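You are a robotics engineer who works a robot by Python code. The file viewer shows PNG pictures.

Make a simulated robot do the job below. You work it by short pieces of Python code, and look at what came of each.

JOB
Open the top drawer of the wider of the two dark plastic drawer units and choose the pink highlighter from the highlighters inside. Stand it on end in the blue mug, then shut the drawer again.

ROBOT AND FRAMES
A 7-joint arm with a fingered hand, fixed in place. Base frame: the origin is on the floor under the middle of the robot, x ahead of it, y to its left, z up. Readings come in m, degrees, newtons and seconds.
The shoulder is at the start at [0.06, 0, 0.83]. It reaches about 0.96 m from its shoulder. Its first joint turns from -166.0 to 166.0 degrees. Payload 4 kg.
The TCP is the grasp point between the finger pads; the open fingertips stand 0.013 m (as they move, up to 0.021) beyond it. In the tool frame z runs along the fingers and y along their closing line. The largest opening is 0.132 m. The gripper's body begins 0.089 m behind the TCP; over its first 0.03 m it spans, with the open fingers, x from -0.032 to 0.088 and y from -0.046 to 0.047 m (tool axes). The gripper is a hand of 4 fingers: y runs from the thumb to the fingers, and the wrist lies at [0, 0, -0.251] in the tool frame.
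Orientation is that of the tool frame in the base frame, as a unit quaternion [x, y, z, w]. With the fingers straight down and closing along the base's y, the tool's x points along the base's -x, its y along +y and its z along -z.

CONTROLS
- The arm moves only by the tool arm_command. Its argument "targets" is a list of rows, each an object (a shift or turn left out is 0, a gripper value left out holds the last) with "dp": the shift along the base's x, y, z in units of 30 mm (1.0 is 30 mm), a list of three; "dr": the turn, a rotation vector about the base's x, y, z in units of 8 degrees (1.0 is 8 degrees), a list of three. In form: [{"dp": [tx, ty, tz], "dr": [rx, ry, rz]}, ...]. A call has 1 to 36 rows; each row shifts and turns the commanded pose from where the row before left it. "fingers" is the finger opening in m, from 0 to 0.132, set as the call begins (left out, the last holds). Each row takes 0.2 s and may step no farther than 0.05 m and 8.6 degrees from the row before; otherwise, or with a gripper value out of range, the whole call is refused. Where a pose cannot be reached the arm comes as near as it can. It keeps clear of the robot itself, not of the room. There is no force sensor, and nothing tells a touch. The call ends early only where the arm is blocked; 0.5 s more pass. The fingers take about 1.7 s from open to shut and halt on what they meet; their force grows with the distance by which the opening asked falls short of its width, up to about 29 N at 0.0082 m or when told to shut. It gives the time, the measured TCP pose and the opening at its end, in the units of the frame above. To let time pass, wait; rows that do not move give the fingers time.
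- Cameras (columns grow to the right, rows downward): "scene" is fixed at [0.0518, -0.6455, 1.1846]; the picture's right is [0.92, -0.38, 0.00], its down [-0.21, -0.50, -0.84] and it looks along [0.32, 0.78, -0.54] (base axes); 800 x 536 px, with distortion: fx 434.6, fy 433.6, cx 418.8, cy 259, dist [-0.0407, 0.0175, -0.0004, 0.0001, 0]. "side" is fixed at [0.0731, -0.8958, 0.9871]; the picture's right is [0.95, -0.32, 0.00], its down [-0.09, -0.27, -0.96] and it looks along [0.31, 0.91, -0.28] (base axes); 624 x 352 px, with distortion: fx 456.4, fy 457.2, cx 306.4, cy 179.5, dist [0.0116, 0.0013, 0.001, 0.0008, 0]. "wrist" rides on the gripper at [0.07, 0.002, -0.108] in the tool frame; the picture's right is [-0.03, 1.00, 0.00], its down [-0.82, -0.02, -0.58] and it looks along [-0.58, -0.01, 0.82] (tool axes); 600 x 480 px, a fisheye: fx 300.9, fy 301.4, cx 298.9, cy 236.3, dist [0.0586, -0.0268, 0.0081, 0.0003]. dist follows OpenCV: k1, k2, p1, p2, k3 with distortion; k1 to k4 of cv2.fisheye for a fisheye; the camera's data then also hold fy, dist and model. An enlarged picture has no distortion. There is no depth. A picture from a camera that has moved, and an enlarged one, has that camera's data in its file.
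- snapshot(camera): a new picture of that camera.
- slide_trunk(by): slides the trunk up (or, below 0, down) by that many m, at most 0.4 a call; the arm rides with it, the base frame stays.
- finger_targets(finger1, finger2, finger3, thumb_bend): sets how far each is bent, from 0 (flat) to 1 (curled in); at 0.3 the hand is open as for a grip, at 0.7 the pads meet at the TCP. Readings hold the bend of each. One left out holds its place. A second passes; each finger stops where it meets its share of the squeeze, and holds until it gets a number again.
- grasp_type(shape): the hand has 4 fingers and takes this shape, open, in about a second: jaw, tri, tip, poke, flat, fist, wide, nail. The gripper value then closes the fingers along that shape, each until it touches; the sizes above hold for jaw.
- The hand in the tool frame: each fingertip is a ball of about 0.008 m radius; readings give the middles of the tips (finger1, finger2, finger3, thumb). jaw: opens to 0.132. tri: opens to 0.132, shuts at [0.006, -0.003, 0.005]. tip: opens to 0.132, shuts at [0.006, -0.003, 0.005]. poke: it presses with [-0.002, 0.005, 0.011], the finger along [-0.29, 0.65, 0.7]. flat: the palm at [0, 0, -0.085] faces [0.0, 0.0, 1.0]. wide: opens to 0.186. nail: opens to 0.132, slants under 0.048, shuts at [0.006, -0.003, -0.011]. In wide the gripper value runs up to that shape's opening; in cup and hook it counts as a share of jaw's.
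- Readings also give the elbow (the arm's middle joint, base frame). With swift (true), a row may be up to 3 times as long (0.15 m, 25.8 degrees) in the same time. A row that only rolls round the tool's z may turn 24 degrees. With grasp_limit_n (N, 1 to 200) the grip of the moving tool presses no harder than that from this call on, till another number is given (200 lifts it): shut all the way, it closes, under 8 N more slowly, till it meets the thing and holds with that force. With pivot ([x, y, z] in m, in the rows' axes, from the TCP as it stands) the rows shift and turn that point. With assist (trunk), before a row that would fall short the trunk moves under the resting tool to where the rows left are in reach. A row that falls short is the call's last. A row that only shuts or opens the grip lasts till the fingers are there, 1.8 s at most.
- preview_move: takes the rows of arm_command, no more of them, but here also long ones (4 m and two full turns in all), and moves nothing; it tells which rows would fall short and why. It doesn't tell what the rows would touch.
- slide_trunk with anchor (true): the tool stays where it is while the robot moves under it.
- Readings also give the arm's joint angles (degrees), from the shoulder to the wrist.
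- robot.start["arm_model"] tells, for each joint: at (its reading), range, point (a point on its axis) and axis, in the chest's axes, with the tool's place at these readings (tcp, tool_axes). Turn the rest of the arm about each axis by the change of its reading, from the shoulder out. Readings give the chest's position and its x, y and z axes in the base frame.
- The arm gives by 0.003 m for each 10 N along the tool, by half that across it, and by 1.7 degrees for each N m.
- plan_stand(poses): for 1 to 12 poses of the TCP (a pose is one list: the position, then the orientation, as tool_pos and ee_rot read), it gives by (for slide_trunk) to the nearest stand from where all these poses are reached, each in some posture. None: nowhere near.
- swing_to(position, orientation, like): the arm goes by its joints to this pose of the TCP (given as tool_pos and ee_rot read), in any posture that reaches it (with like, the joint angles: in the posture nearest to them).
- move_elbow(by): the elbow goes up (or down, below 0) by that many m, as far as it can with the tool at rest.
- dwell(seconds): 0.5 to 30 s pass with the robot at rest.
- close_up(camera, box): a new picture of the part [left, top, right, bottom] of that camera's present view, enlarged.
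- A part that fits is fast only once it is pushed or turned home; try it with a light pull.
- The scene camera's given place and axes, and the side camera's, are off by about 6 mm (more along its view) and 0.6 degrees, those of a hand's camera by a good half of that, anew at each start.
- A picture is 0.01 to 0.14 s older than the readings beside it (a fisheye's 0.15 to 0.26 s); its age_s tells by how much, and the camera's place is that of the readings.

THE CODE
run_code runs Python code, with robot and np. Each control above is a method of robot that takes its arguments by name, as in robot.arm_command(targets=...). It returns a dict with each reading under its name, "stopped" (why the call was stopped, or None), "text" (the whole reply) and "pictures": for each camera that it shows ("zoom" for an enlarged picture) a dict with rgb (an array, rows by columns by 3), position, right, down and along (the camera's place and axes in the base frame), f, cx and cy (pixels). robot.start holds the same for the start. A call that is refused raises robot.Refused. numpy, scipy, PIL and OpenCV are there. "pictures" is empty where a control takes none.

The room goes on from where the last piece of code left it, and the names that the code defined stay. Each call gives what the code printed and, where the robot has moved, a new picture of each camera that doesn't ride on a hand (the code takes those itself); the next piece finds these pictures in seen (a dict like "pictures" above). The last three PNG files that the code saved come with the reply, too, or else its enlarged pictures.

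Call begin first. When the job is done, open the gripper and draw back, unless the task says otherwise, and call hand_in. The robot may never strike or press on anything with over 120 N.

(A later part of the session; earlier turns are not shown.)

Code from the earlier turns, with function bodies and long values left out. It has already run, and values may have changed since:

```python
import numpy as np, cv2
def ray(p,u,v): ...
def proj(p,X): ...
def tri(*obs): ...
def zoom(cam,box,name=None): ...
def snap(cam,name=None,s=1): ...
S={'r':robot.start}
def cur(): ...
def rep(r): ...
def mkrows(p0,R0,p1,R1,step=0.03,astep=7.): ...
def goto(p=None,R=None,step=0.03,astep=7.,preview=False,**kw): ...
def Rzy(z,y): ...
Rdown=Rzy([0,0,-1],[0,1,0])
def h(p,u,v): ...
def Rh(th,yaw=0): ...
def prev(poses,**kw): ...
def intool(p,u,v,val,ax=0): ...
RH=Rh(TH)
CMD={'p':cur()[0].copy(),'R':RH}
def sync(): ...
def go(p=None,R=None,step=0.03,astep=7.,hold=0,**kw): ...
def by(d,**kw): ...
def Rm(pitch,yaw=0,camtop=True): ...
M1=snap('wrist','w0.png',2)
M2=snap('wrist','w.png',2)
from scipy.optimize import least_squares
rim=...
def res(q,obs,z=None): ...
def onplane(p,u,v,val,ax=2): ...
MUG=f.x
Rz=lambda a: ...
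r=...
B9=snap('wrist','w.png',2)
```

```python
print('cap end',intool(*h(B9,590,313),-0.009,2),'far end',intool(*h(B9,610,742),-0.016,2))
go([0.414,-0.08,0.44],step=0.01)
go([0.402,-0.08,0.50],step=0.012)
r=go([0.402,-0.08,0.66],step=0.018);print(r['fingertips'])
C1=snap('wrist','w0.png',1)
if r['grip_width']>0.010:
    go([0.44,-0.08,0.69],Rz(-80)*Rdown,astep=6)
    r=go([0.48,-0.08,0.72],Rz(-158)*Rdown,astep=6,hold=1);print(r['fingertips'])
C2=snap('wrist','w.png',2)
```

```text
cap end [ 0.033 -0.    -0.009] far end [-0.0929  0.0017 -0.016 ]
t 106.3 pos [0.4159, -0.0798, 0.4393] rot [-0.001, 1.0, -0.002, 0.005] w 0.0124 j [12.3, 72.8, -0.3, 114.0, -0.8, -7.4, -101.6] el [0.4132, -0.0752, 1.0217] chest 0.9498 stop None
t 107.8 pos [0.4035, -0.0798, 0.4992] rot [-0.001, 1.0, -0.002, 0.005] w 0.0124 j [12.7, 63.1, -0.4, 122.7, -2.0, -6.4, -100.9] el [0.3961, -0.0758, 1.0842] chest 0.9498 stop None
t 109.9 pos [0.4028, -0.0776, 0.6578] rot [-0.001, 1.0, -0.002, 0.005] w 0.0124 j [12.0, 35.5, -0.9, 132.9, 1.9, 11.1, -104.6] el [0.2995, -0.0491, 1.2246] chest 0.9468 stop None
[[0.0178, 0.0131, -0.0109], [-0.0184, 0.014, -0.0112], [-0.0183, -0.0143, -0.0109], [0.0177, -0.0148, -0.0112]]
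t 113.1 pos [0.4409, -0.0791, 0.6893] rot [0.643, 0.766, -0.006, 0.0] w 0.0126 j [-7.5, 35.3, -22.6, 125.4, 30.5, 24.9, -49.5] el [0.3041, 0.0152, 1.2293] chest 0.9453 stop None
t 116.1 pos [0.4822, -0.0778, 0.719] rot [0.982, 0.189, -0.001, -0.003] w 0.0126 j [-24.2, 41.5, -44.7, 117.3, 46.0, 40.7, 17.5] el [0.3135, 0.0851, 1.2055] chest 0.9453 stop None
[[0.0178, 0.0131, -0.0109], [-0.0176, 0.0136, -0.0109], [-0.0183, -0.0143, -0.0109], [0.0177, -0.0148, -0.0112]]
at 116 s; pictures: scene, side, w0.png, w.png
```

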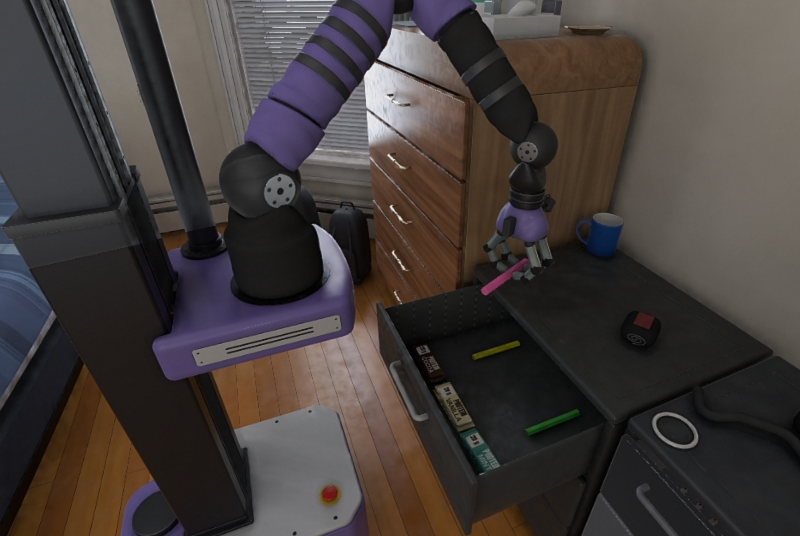

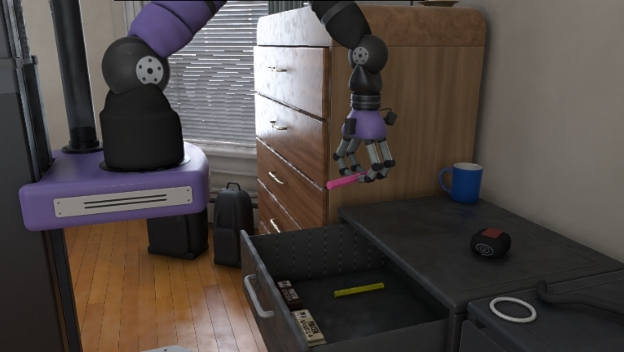

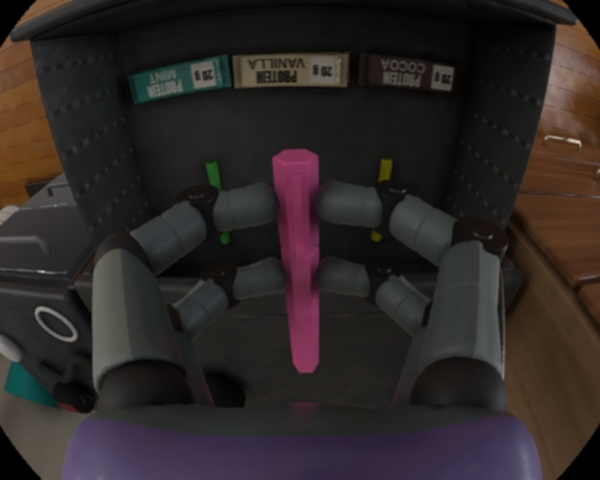

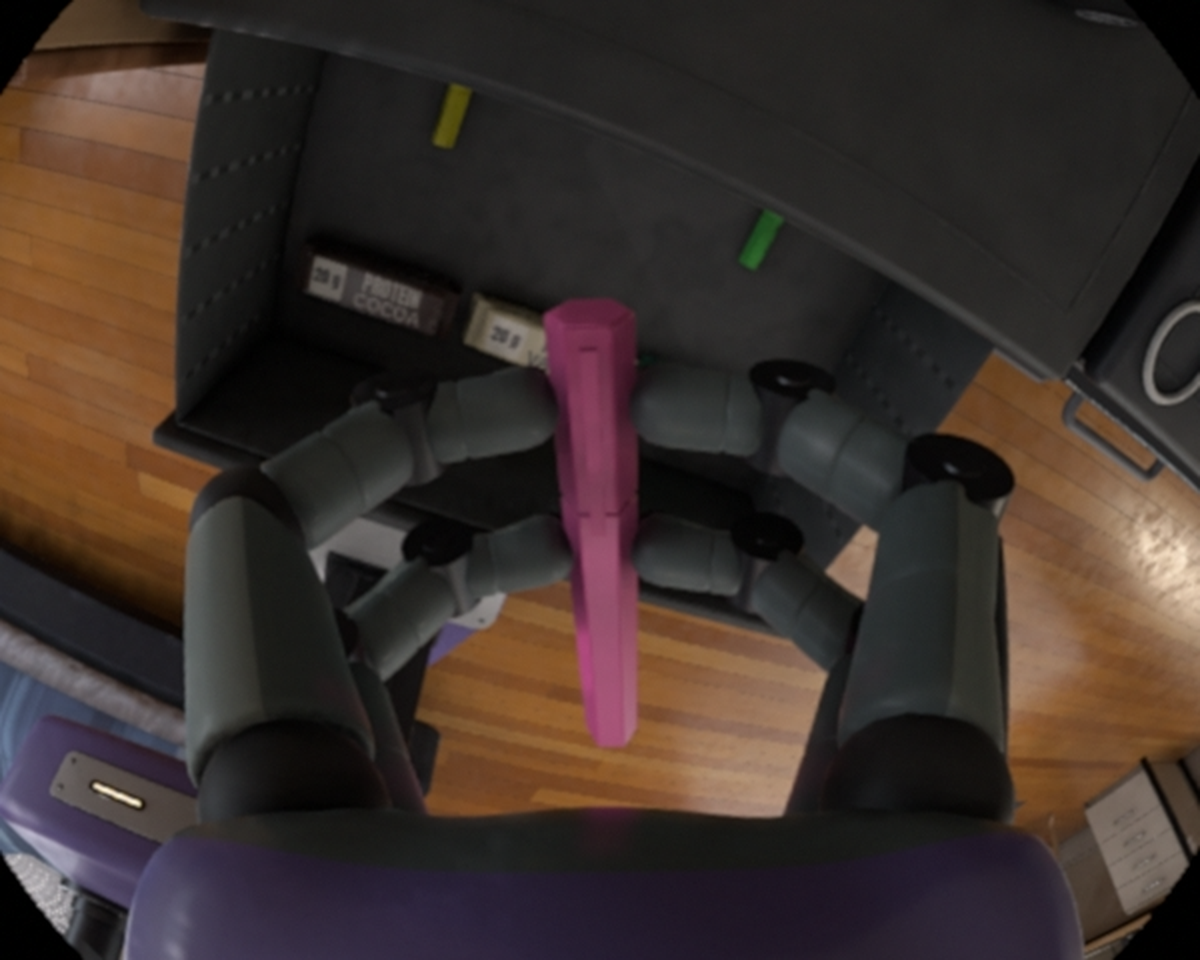

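```python
go([0.60,-0.05,0.76],Rm(55,22,True),step=0.02,astep=5)
r=go([0.74,0.02,0.80],Rm(15,22,True),step=0.02,astep=5,hold=2);print(r['fingertips'])
C3=snap('wrist','w.png',2)
Zs=zoom('side',[400,90,520,210],'z1.png');Zn=zoom('scene',[520,140,680,270],'z2.png')
```

```text
t 117.9 pos [0.5991, -0.0507, 0.7614] rot [0.937, 0.183, 0.293, -0.059] w 0.0126 j [-2.4, 34.0, -20.7, 119.2, 95.4, 30.3, -31.7] el [0.2948, -0.0016, 1.2348] chest 0.9492 stop None
t 120.6 pos [0.7398, 0.0224, 0.8] rot [0.78, 0.154, 0.596, -0.117] w 0.0126 j [-2.9, 50.6, -14.8, 109.3, 145.0, 62.7, -67.9] el [0.3695, 0.0076, 1.1551] chest 0.9492 stop None
[[0.0178, 0.0131, -0.0109], [-0.0176, 0.0136, -0.0109], [-0.0183, -0.0143, -0.0109], [0.0177, -0.0148, -0.0112]]
at 121 s; pictures: scene, side, w.png, z1.png, z2.png
```

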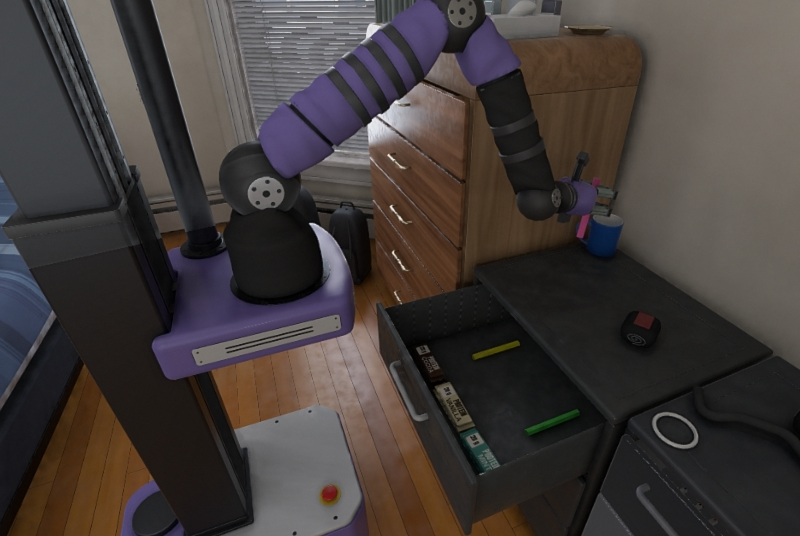

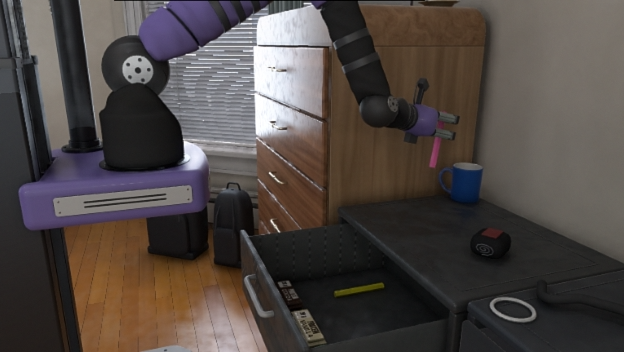

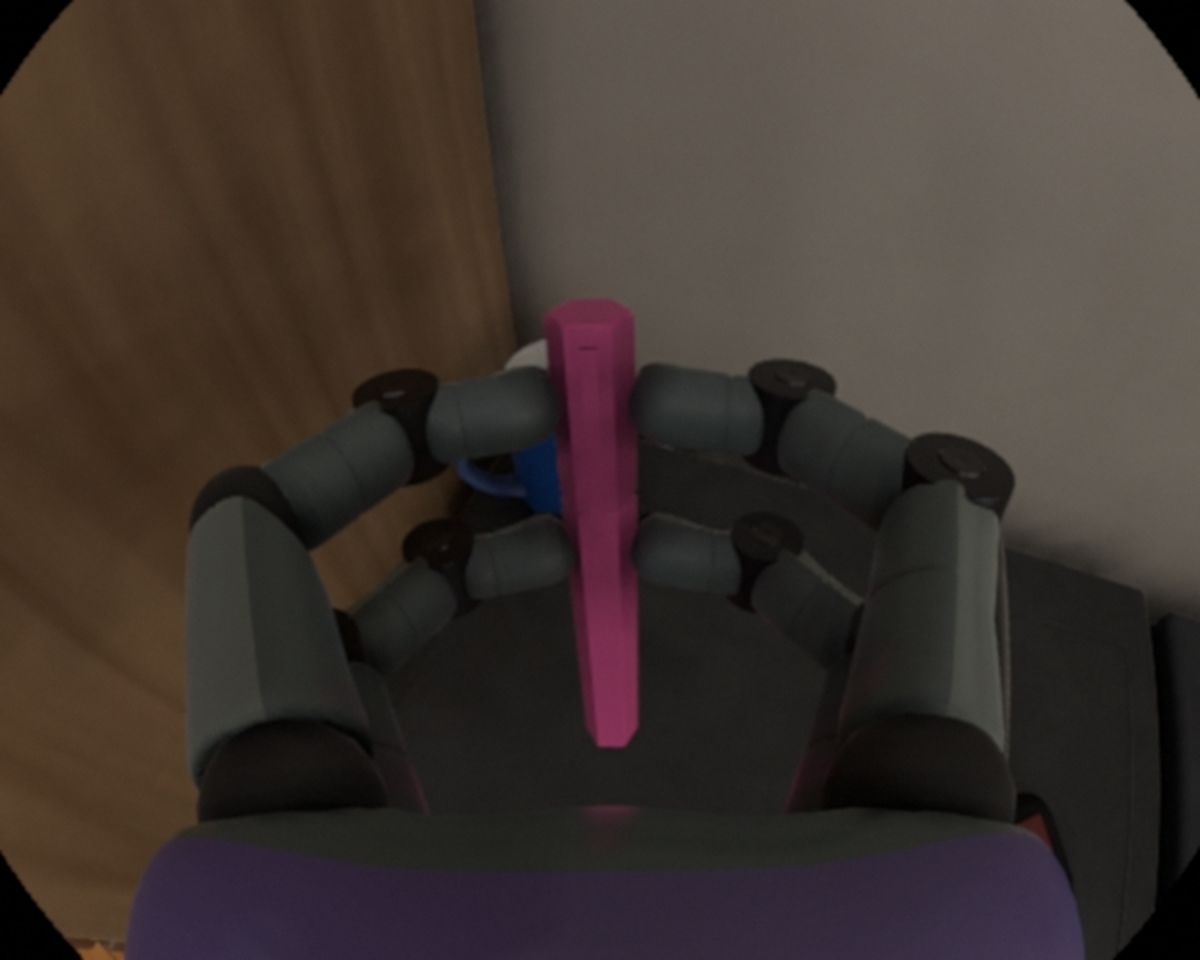

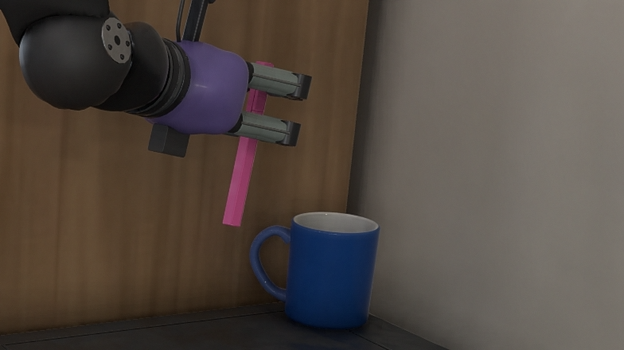

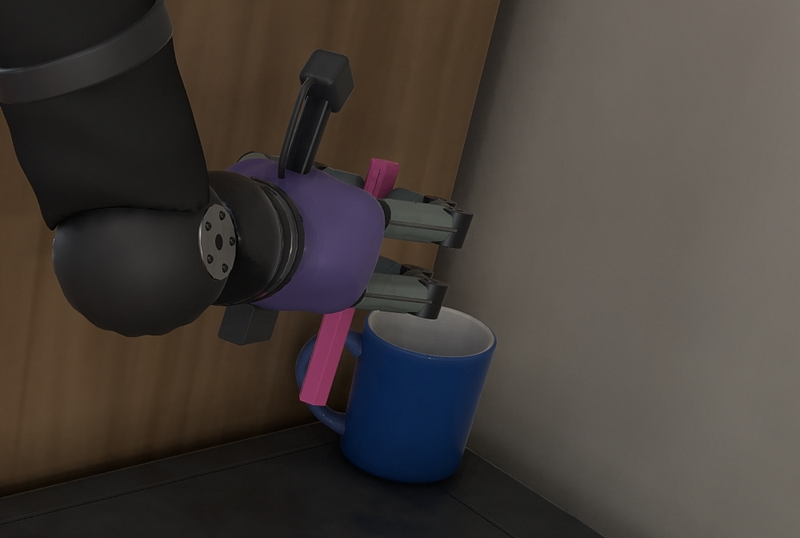

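```python
obs=[h(M1,800,550),h(M1,822,700),h(M2,722,650),h(M2,733,780),h(C3,478,30),h(C3,510,300)]
A=[];b=[]
for p_,u,v in obs:
    o,d=ray(p_,u,v);n=np.array([-d[1],d[0]]);n/=np.linalg.norm(n);A.append(n);b.append(n@o[:2])
x=np.linalg.lstsq(np.array(A),np.array(b),rcond=None)[0];print('dresser rear edge',x,np.array(A)@x-b)
P,R=cur()
tip=P+R.apply([-0.097,0.002,-0.009]);top=P+R.apply([0.033,0,-0.009])
print('pen bottom',tip,proj(Zs,[tip,top]),proj(Zn,[tip,top]))
print('mug rim',proj(Zs,MUG[:3]),proj(Zn,MUG[:3]))
print('tri pen',tri((Zs,232,224),(Zn,312,402)),'tri rim',tri((Zs,336,222),(Zn,432,332)))
```

```text
dresser rear edge [0.9709159  0.18344428] [ 0.00224924  0.00137953  0.00198747  0.00044494 -0.00216933 -0.00379209]
pen bottom [0.70896115 0.00749273 0.70878192] [[241.09182398 223.65052537]
 [275.29067281  66.56207356]] [[302.16333478 384.86388422]
 [377.38365445 152.63960478]]
mug rim [[347.5528856 224.2591489]] [[421.90913328 317.83226571]]
tri pen (array([ 0.6784, -0.0287,  0.7218]), [0.0033, 0.0033]) tri rim (array([0.8457, 0.0554, 0.6892]), [0.0042, 0.0042])
at 121 s; pictures: none, as the robot has not moved
```

```python
RP=Rm(12,22,True);hh=np.array([np.cos(np.radians(22)),np.sin(np.radians(22)),0])
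PB=np.array([-0.097,0.002,-0.009])
def tcp_for(zb,off=0.003): return np.array([MUG[0],MUG[1],zb])+off*hh-RP.apply(PB)
print(tcp_for(0.695),tcp_for(0.605))
prev([(tcp_for(0.71),RP),(tcp_for(0.60),RP)])
go(tcp_for(0.71)-0.05*hh,RP,step=0.018)
r=go(tcp_for(0.69),RP,step=0.01,hold=2);print(r['fingertips'])
C4=snap('wrist','w.png',2)
Zs=zoom('side',[410,110,520,210],'z1.png');Zn=zoom('scene',[540,150,680,270],'z2.png')
```

```text
[0.92378975 0.11876143 0.78800911] [0.92378975 0.11876143 0.69800911]
every row is in reach
fingertips at the last pose, as now bent (base frame): [[0.922, 0.103, 0.711], [0.916, 0.099, 0.676], [0.905, 0.125, 0.676], [0.912, 0.129, 0.712]]
t 122.8 pos [0.8791, 0.1041, 0.8022] rot [0.766, 0.149, 0.614, -0.121] w 0.0112 j [-7.4, 63.7, -10.8, 75.9, 148.8, 43.9, -60.6] el [0.4058, 0.041, 1.0756] chest 0.9492 stop None
t 124.4 pos [0.924, 0.1205, 0.7826] rot [0.766, 0.148, 0.614, -0.12] w 0.0121 j [-6.9, 72.7, -9.4, 58.3, 145.3, 35.7, -55.3] el [0.4207, 0.0367, 1.0234] chest 0.9492 stop None
[[0.0178, 0.0117, -0.0126], [-0.0175, 0.0128, -0.011], [-0.0179, -0.0129, -0.0107], [0.0177, -0.0148, -0.0112]]
at 124 s; pictures: scene, side, w.png, z1.png, z2.png
```

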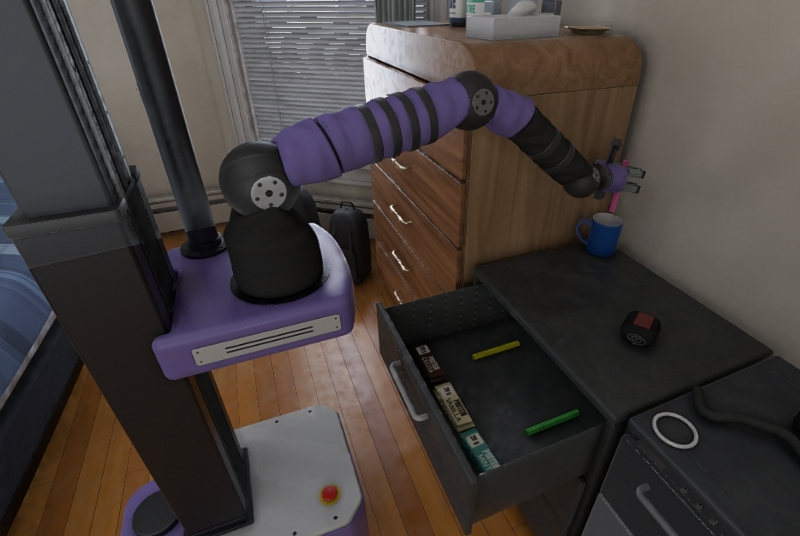

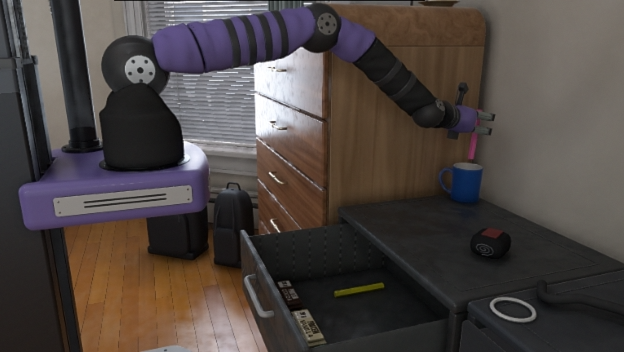

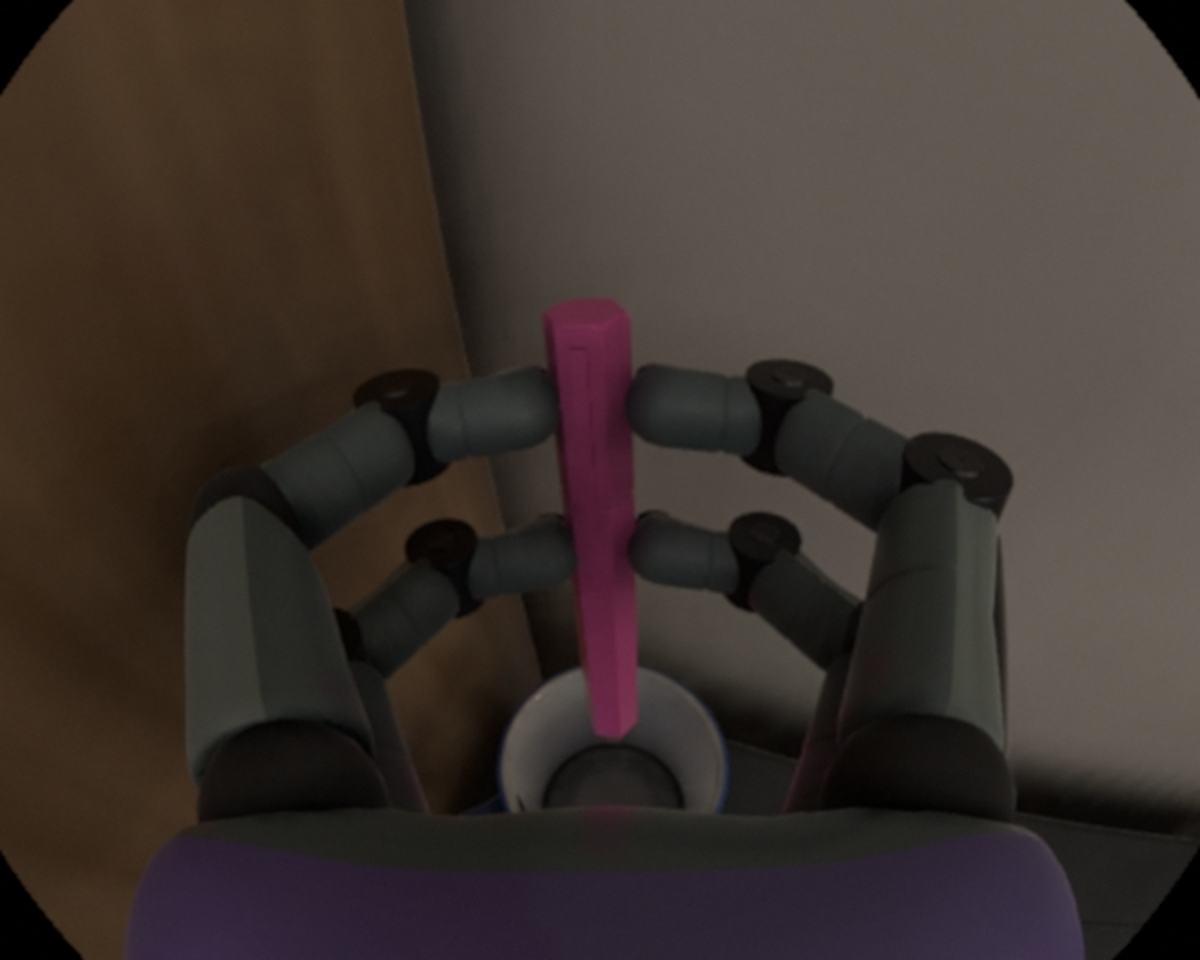

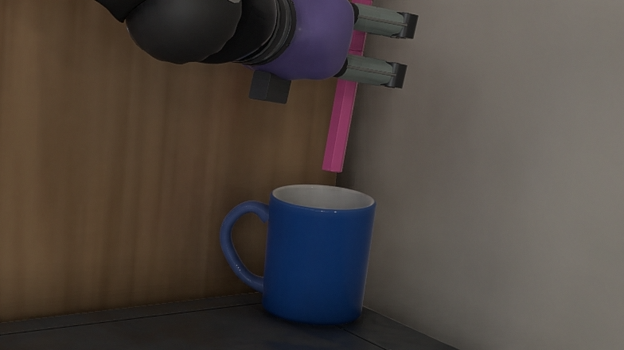

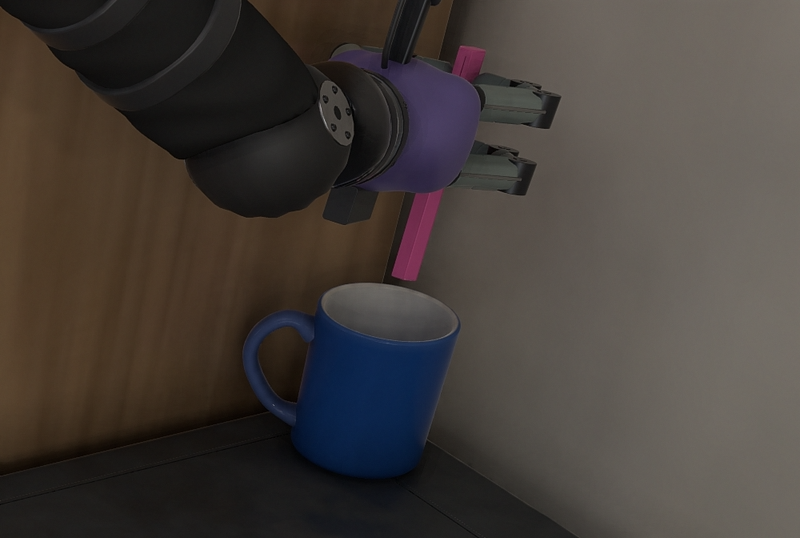

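```python
go(tcp_for(0.665,-0.001),RP,step=0.01)
r=go(tcp_for(0.617,-0.001),RP,step=0.01,hold=1);print(r['fingertips'])
C5=snap('wrist','w.png',2)
Zs=zoom('side',[425,135,515,210],'z1.png');Zn=zoom('scene',[565,180,665,265],'z2.png')
```

```text
t 125.4 pos [0.9208, 0.1195, 0.7572] rot [0.766, 0.149, 0.614, -0.121] w 0.0121 j [-7.0, 74.9, -9.6, 58.5, 147.6, 37.6, -57.6] el [0.4237, 0.0391, 1.0069] chest 0.9492 stop None
t 126.8 pos [0.9192, 0.1192, 0.7083] rot [0.766, 0.149, 0.614, -0.121] w 0.0115 j [-6.5, 81.4, -9.4, 53.7, 149.7, 38.8, -59.7] el [0.4293, 0.0355, 0.965] chest 0.9492 stop None
[[0.0178, 0.0117, -0.0126], [-0.0178, 0.0126, -0.0114], [-0.0179, -0.0129, -0.0107], [0.0188, -0.0147, -0.0113]]
at 127 s; pictures: scene, side, w.png, z1.png, z2.png
```

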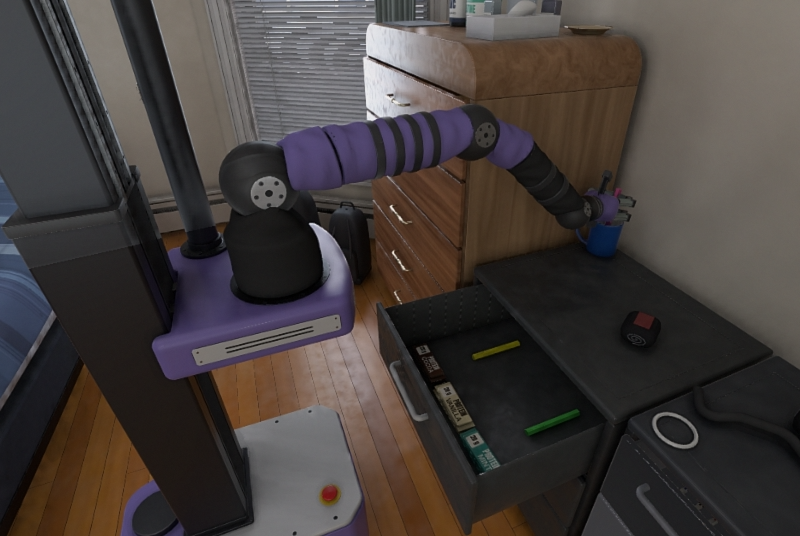

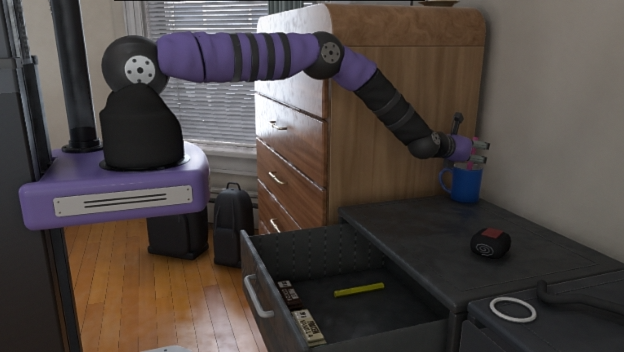

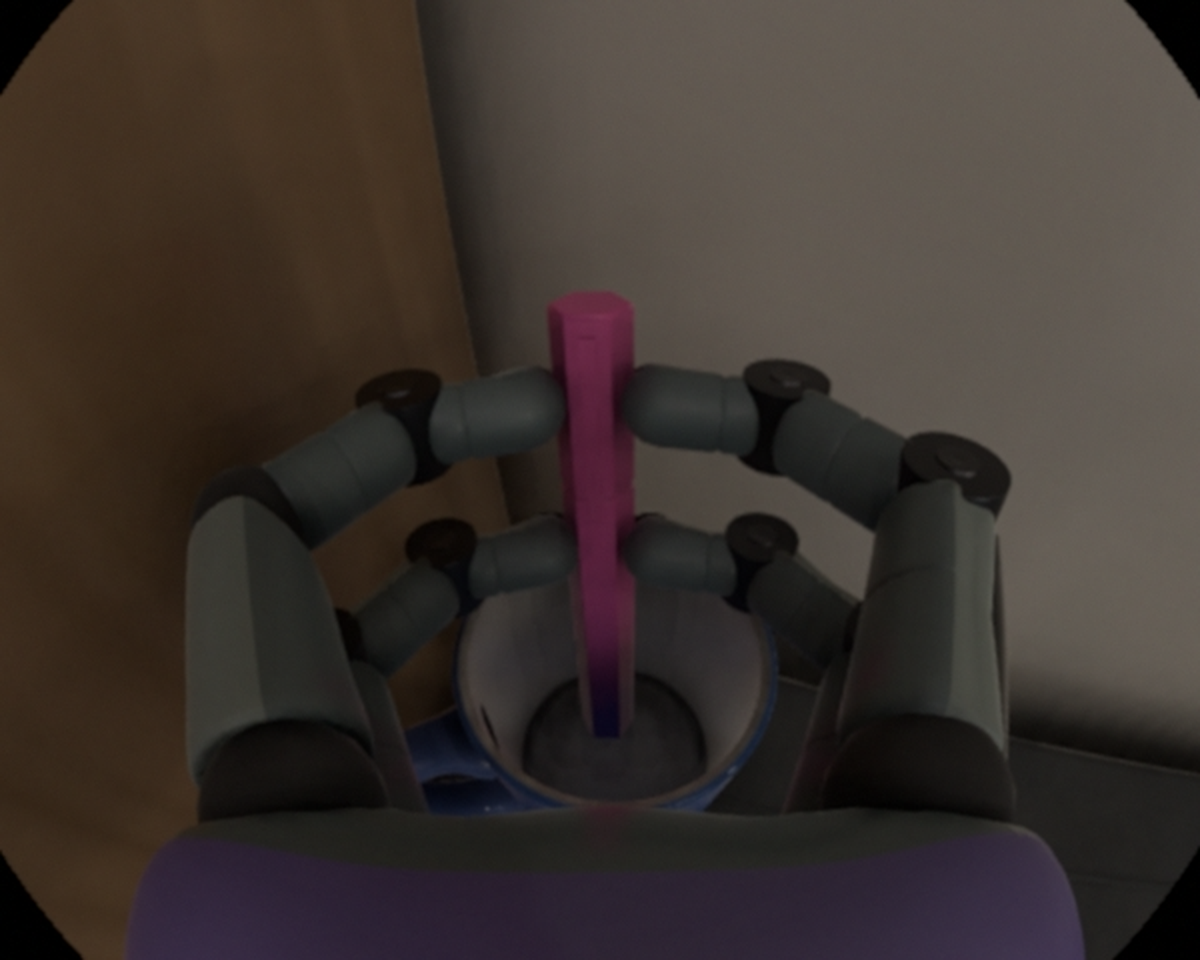

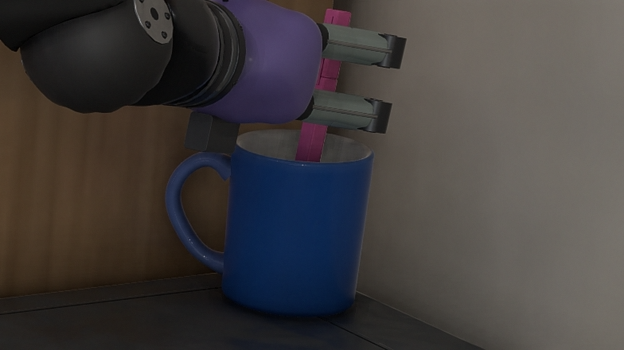

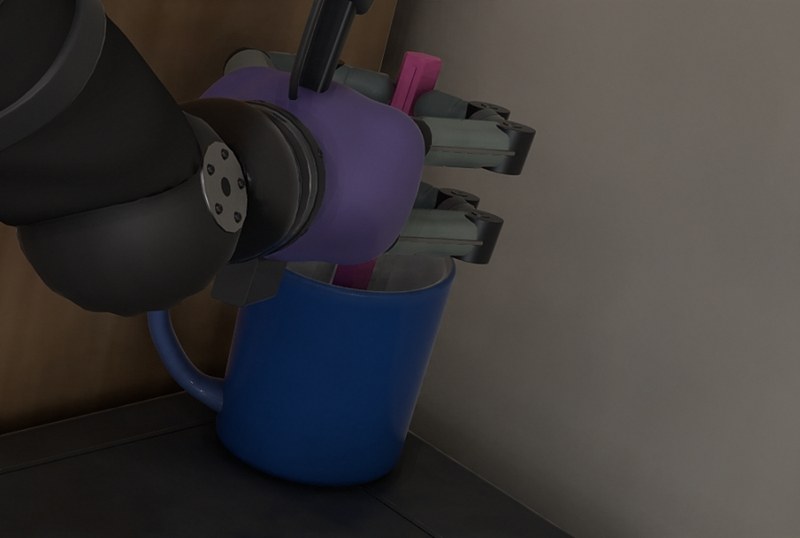

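```python
rim2=rim+[h(C5,*uv) for uv in [(457,680),(776,672),(485,757),(742,755),(560,802),(650,803)]]+[h(C4,*uv) for uv in [(501,770),(727,765),(545,683),(680,685)]]
f=least_squares(res,MUG,args=(rim2,));print(f.x.round(4),np.round(f.fun,4))
zt=max(f.x[2],0.668)+0.023+0.003
r=by([0,0,zt-CMD['p'][2]+0.001],step=0.005,hold=1);print(r['fingertips'])
Zs=zoom('side',[425,135,515,210],'z0.png')
r=by([0,0,0],fingers=0.03,hold=5);print(r['fingertips'])
C6=snap('wrist','w.png',2)
Zs=zoom('side',[425,135,515,210],'z1.png')
```

```text
[0.8948 0.1062 0.6679 0.0387] [ 0.0011 -0.0004 -0.001  -0.0009  0.0003 -0.0019 -0.0006 -0.0012  0.0007
  0.0026 -0.0005  0.0046  0.0037  0.0005  0.0023  0.0002  0.0001 -0.0015
  0.0011 -0.0012 -0.0003 -0.0017  0.0009 -0.0021 -0.0008 -0.0042]
t 127.9 pos [0.9211, 0.1179, 0.6928] rot [0.766, 0.15, 0.614, -0.122] w 0.0115 j [-6.2, 83.9, -9.2, 50.9, 149.7, 38.5, -59.7] el [0.4307, 0.0344, 0.9516] chest 0.9492 stop None
[[0.0178, 0.0117, -0.0126], [-0.0178, 0.0126, -0.0114], [-0.0179, -0.0129, -0.0107], [0.0188, -0.0147, -0.0113]]
t 130.3 pos [0.9208, 0.1179, 0.6929] rot [0.766, 0.15, 0.614, -0.122] w 0.0295 j [-6.2, 83.9, -9.2, 51.0, 149.7, 38.5, -59.7] el [0.4307, 0.0344, 0.9516] chest 0.9492 stop None
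[[0.0183, 0.0229, -0.0112], [-0.0173, 0.0226, -0.0109], [-0.0183, -0.0226, -0.0116], [0.0181, -0.0241, -0.0115]]
at 130 s; pictures: scene, side, z0.png, w.png, z1.png
```

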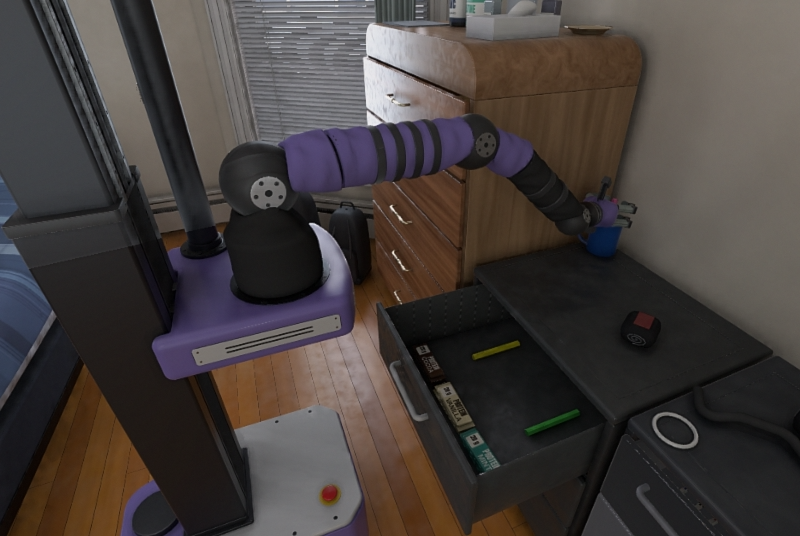

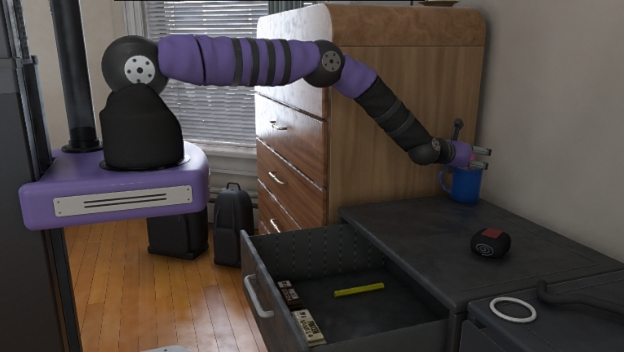

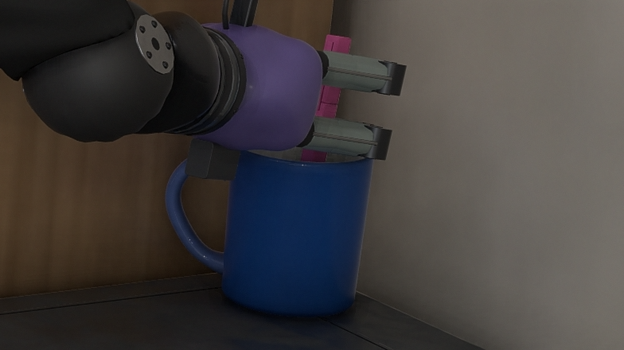

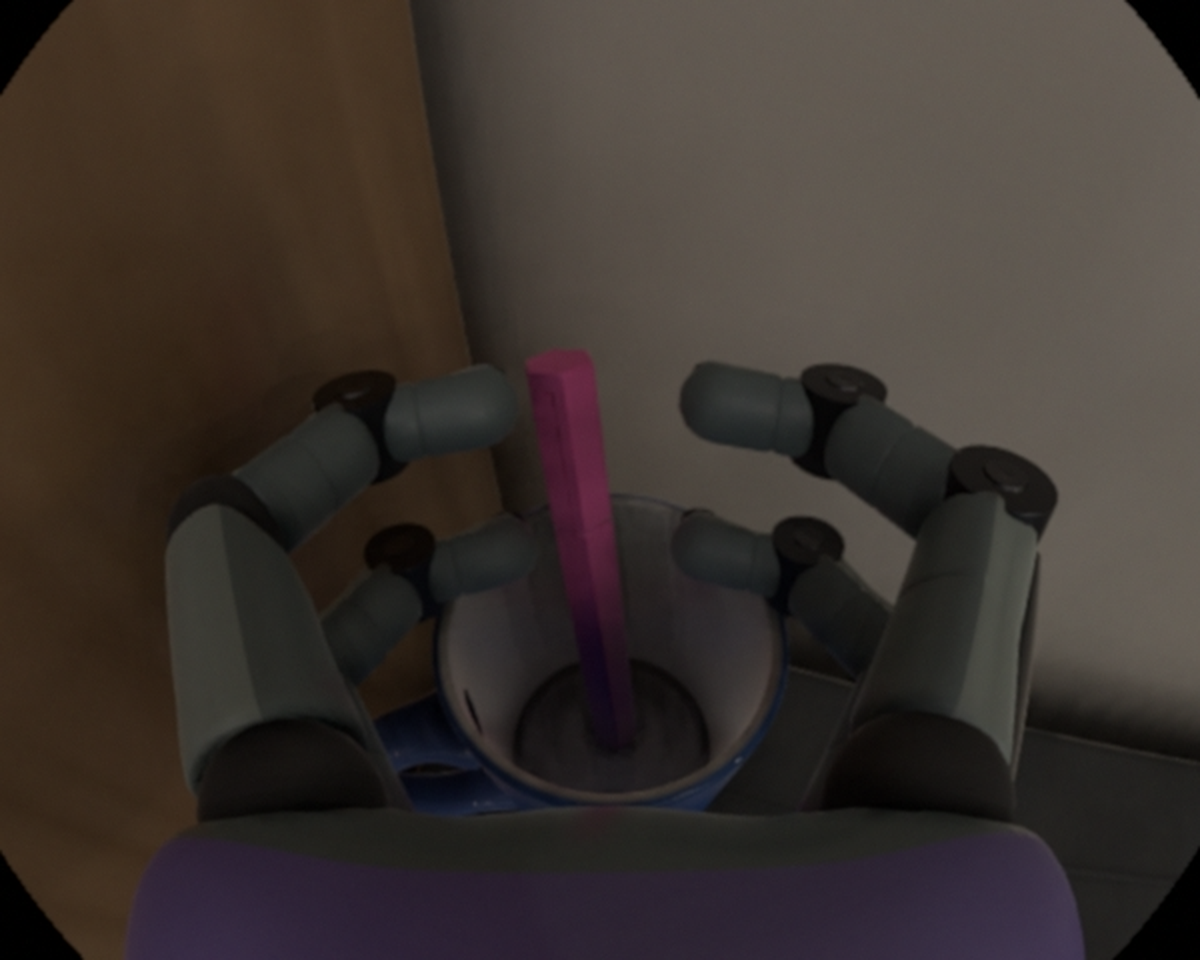

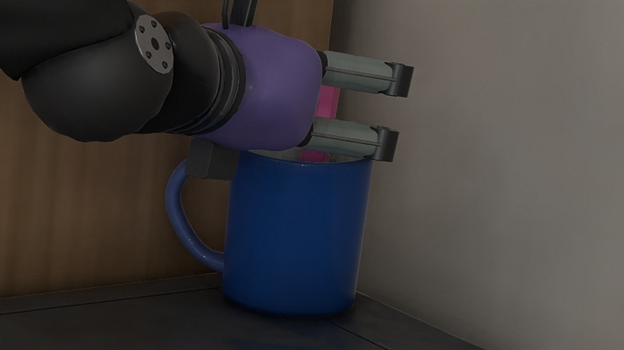

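```python
by(RP.apply([0.004,-0.002,-0.03]),step=0.006)
by(RP.apply([0.04,0.0,-0.04]),step=0.015)
C7=snap('wrist','w0.png',2)
go([0.72,0.0,0.80],Rm(15,22,True),step=0.03)
Zs=zoom('side',[425,135,515,210],'z1.png');Zn=zoom('scene',[565,180,665,265],'z2.png')
```

```text
t 131.9 pos [0.893, 0.1092, 0.7028] rot [0.766, 0.149, 0.614, -0.121] w 0.0295 j [-6.5, 78.0, -9.5, 63.2, 152.3, 44.4, -63.6] el [0.4294, 0.0344, 0.989] chest 0.9492 stop None
t 133.1 pos [0.8651, 0.0982, 0.7472] rot [0.766, 0.149, 0.614, -0.121] w 0.0295 j [-6.7, 68.4, -10.1, 77.0, 152.1, 48.7, -65.2] el [0.4164, 0.034, 1.0459] chest 0.9492 stop None
t 134.9 pos [0.7198, 0.0006, 0.7985] rot [0.778, 0.152, 0.598, -0.118] w 0.0295 j [-0.2, 49.9, -14.9, 112.6, 143.1, 66.1, -69.1] el [0.3631, -0.0098, 1.1592] chest 0.9492 stop None
at 135 s; pictures: scene, side, w0.png, z1.png, z2.png
```

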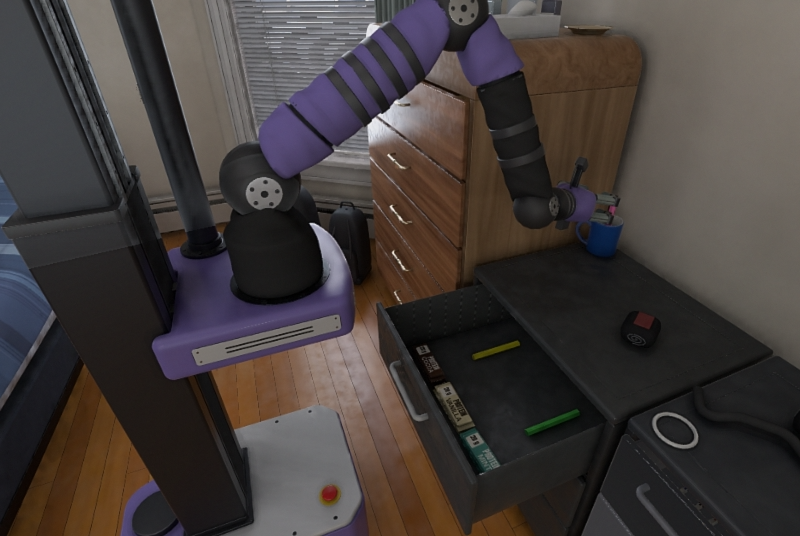

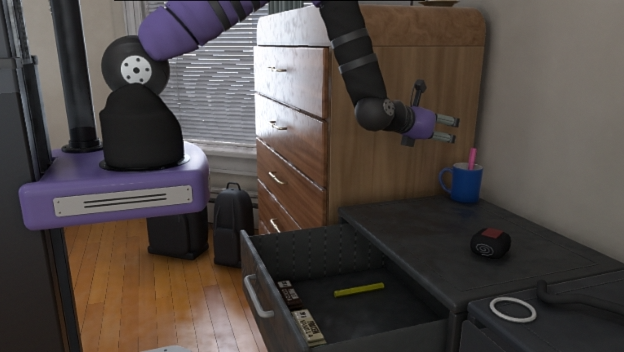

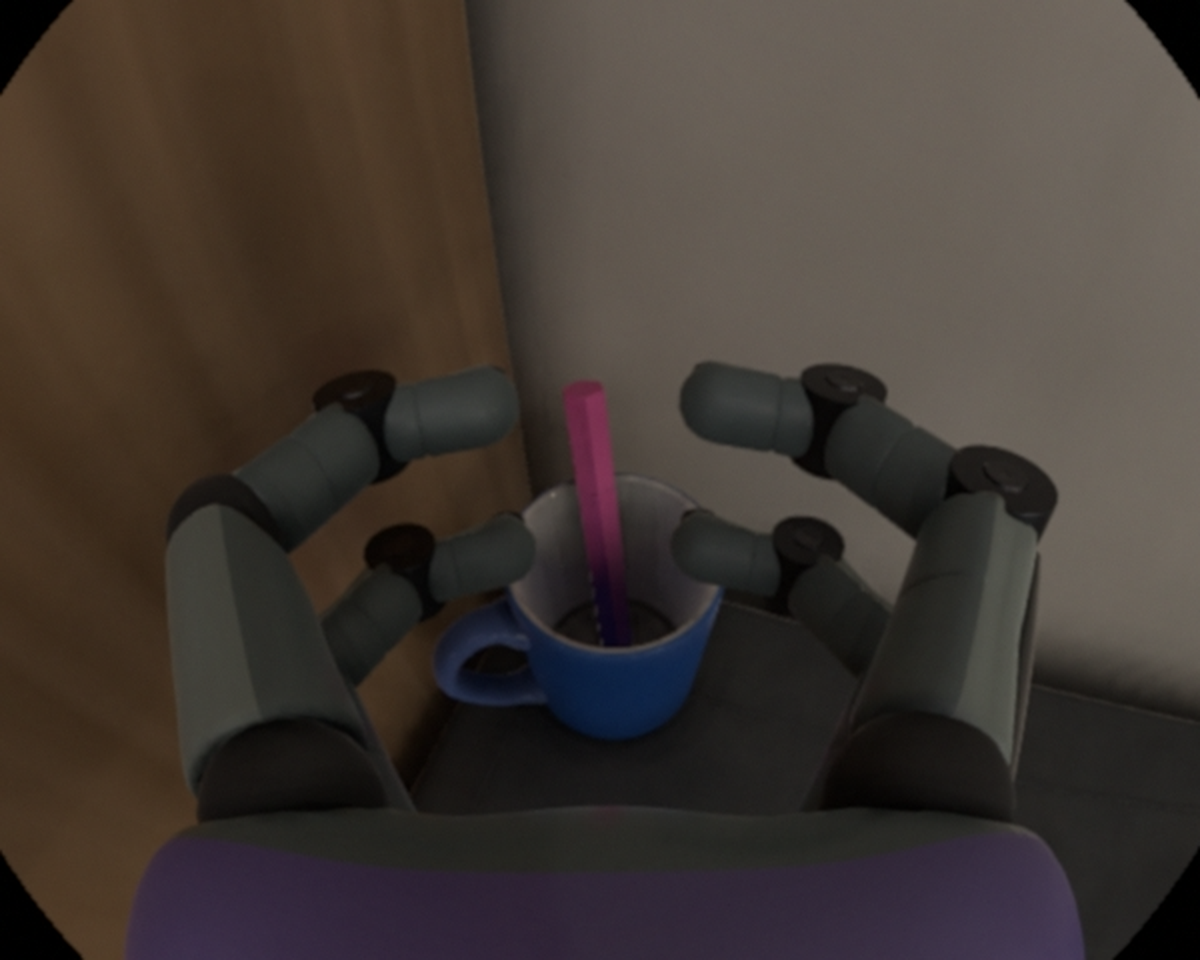

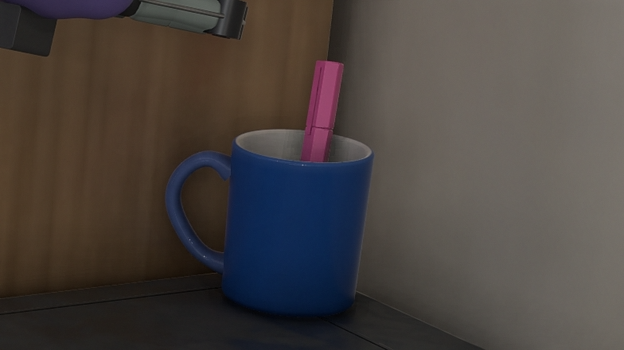

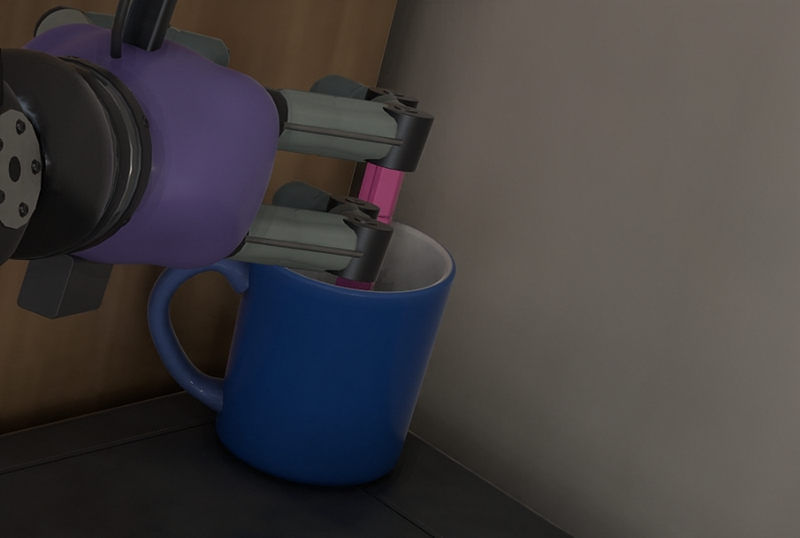

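```python
go([0.60,-0.06,0.76],Rm(55,22,True))
go([0.48,-0.09,0.72],Rz(-158)*Rdown)
go([0.44,-0.10,0.68],Rh(90))
robot.grasp_type(shape='jaw')
by([0,0,0],fingers=0.027,grasp_limit_n=200,hold=1)
rep(robot.slide_trunk(by=1.135-S['r']['chest position'][2],anchor=True));sync();CMD['R']=Rh(90)
prev([([0.43,-0.085,0.615],Rh(32)),([0.21,-0.085,0.61],Rh(32))])
```

```text
t 136.6 pos [0.6005, -0.0568, 0.7572] rot [0.937, 0.182, 0.292, -0.058] w 0.0295 j [-2.3, 34.6, -21.6, 118.9, 95.2, 31.1, -31.8] el [0.2994, -0.0012, 1.231] chest 0.9461 stop None
t 138.0 pos [0.4823, -0.0913, 0.7182] rot [0.982, 0.189, -0.005, -0.001] w 0.0295 j [-22.0, 41.5, -44.0, 116.6, 44.8, 40.7, 17.0] el [0.3165, 0.0753, 1.2054] chest 0.946 stop None
t 140.5 pos [0.4405, -0.0999, 0.6787] rot [0.707, 0.707, -0.004, 0.002] w 0.0295 j [-3.9, 37.3, -21.9, 124.5, 32.8, 23.7, -44.4] el [0.3108, 0.0021, 1.218] chest 0.9466 stop None
t 143.9 pos [0.4406, -0.0999, 0.6787] rot [0.708, 0.706, -0.005, 0.001] w 0.0269 j [-3.9, 37.4, -21.9, 124.5, 32.9, 23.7, -44.3] el [0.3108, 0.0021, 1.218] chest 0.9466 stop None
t 147.1 pos [0.4406, -0.1007, 0.6778] rot [0.708, 0.706, -0.005, 0.001] w 0.0275 j [13.0, 64.4, -1.5, 114.5, 35.9, 1.5, -49.5] el [0.4032, -0.0809, 1.2596] chest 1.1328 stop None
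every row is in reach
fingertips at the last pose, as now bent (base frame): [[0.225, -0.066, 0.627], [0.225, -0.102, 0.627], [0.203, -0.102, 0.59], [0.202, -0.065, 0.59]]
at 147 s; pictures: scene, side
```

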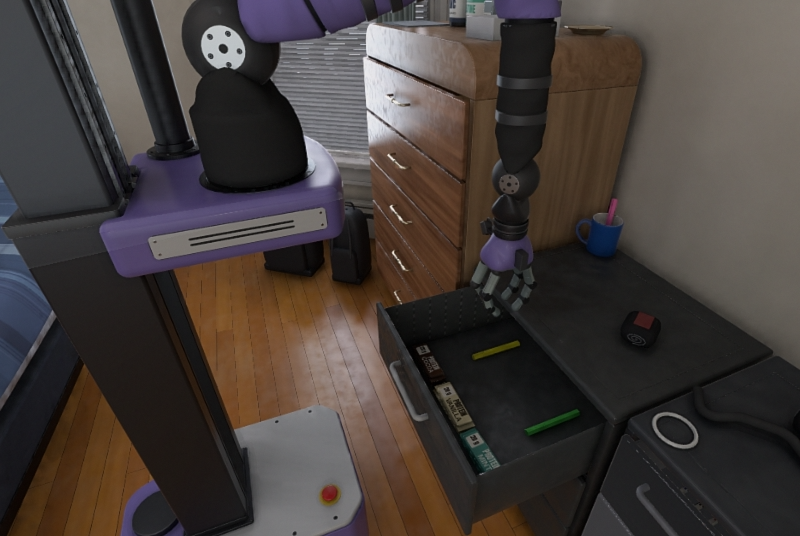

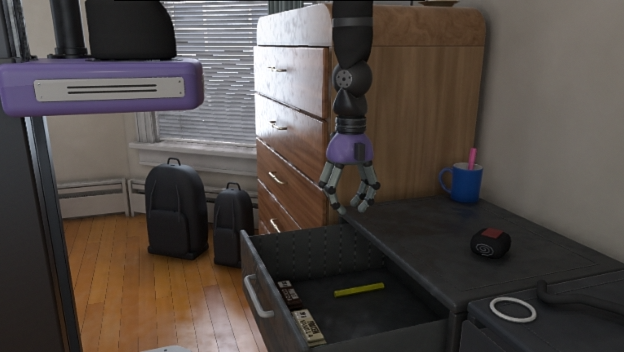

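```python
go([0.43,-0.085,0.615],Rh(32))
r=go([0.211,-0.085,0.608],Rh(32),step=0.02)
if not r['stopped'] and abs(r['tool_pos'][0]-0.211)<0.006:
    rep(robot.slide_trunk(by=-0.095));sync();CMD['R']=RH
D1=snap('wrist','w.png',2)
```

```text
t 149.5 pos [0.4286, -0.0855, 0.618] rot [0.619, 0.62, 0.339, 0.343] w 0.0275 j [61.4, 105.1, 16.3, 118.9, -38.1, -74.5, -48.5] el [0.2369, -0.3005, 1.0018] chest 1.1335 stop None
t 152.1 pos [0.212, -0.083, 0.6096] rot [0.619, 0.62, 0.339, 0.343] w 0.0275 j [77.6, 114.7, -13.3, 122.4, -63.7, -92.1, -50.4] el [0.1222, -0.316, 0.9473] chest 1.1355 stop None
t 153.8 pos [0.2116, -0.0827, 0.5151] rot [0.62, 0.619, 0.339, 0.342] w 0.0275 j [77.8, 114.4, -13.3, 122.7, -63.8, -91.9, -50.6] el [0.1203, -0.3157, 0.8563] chest 1.0407 stop None
at 154 s; pictures: scene, side, w.png
```

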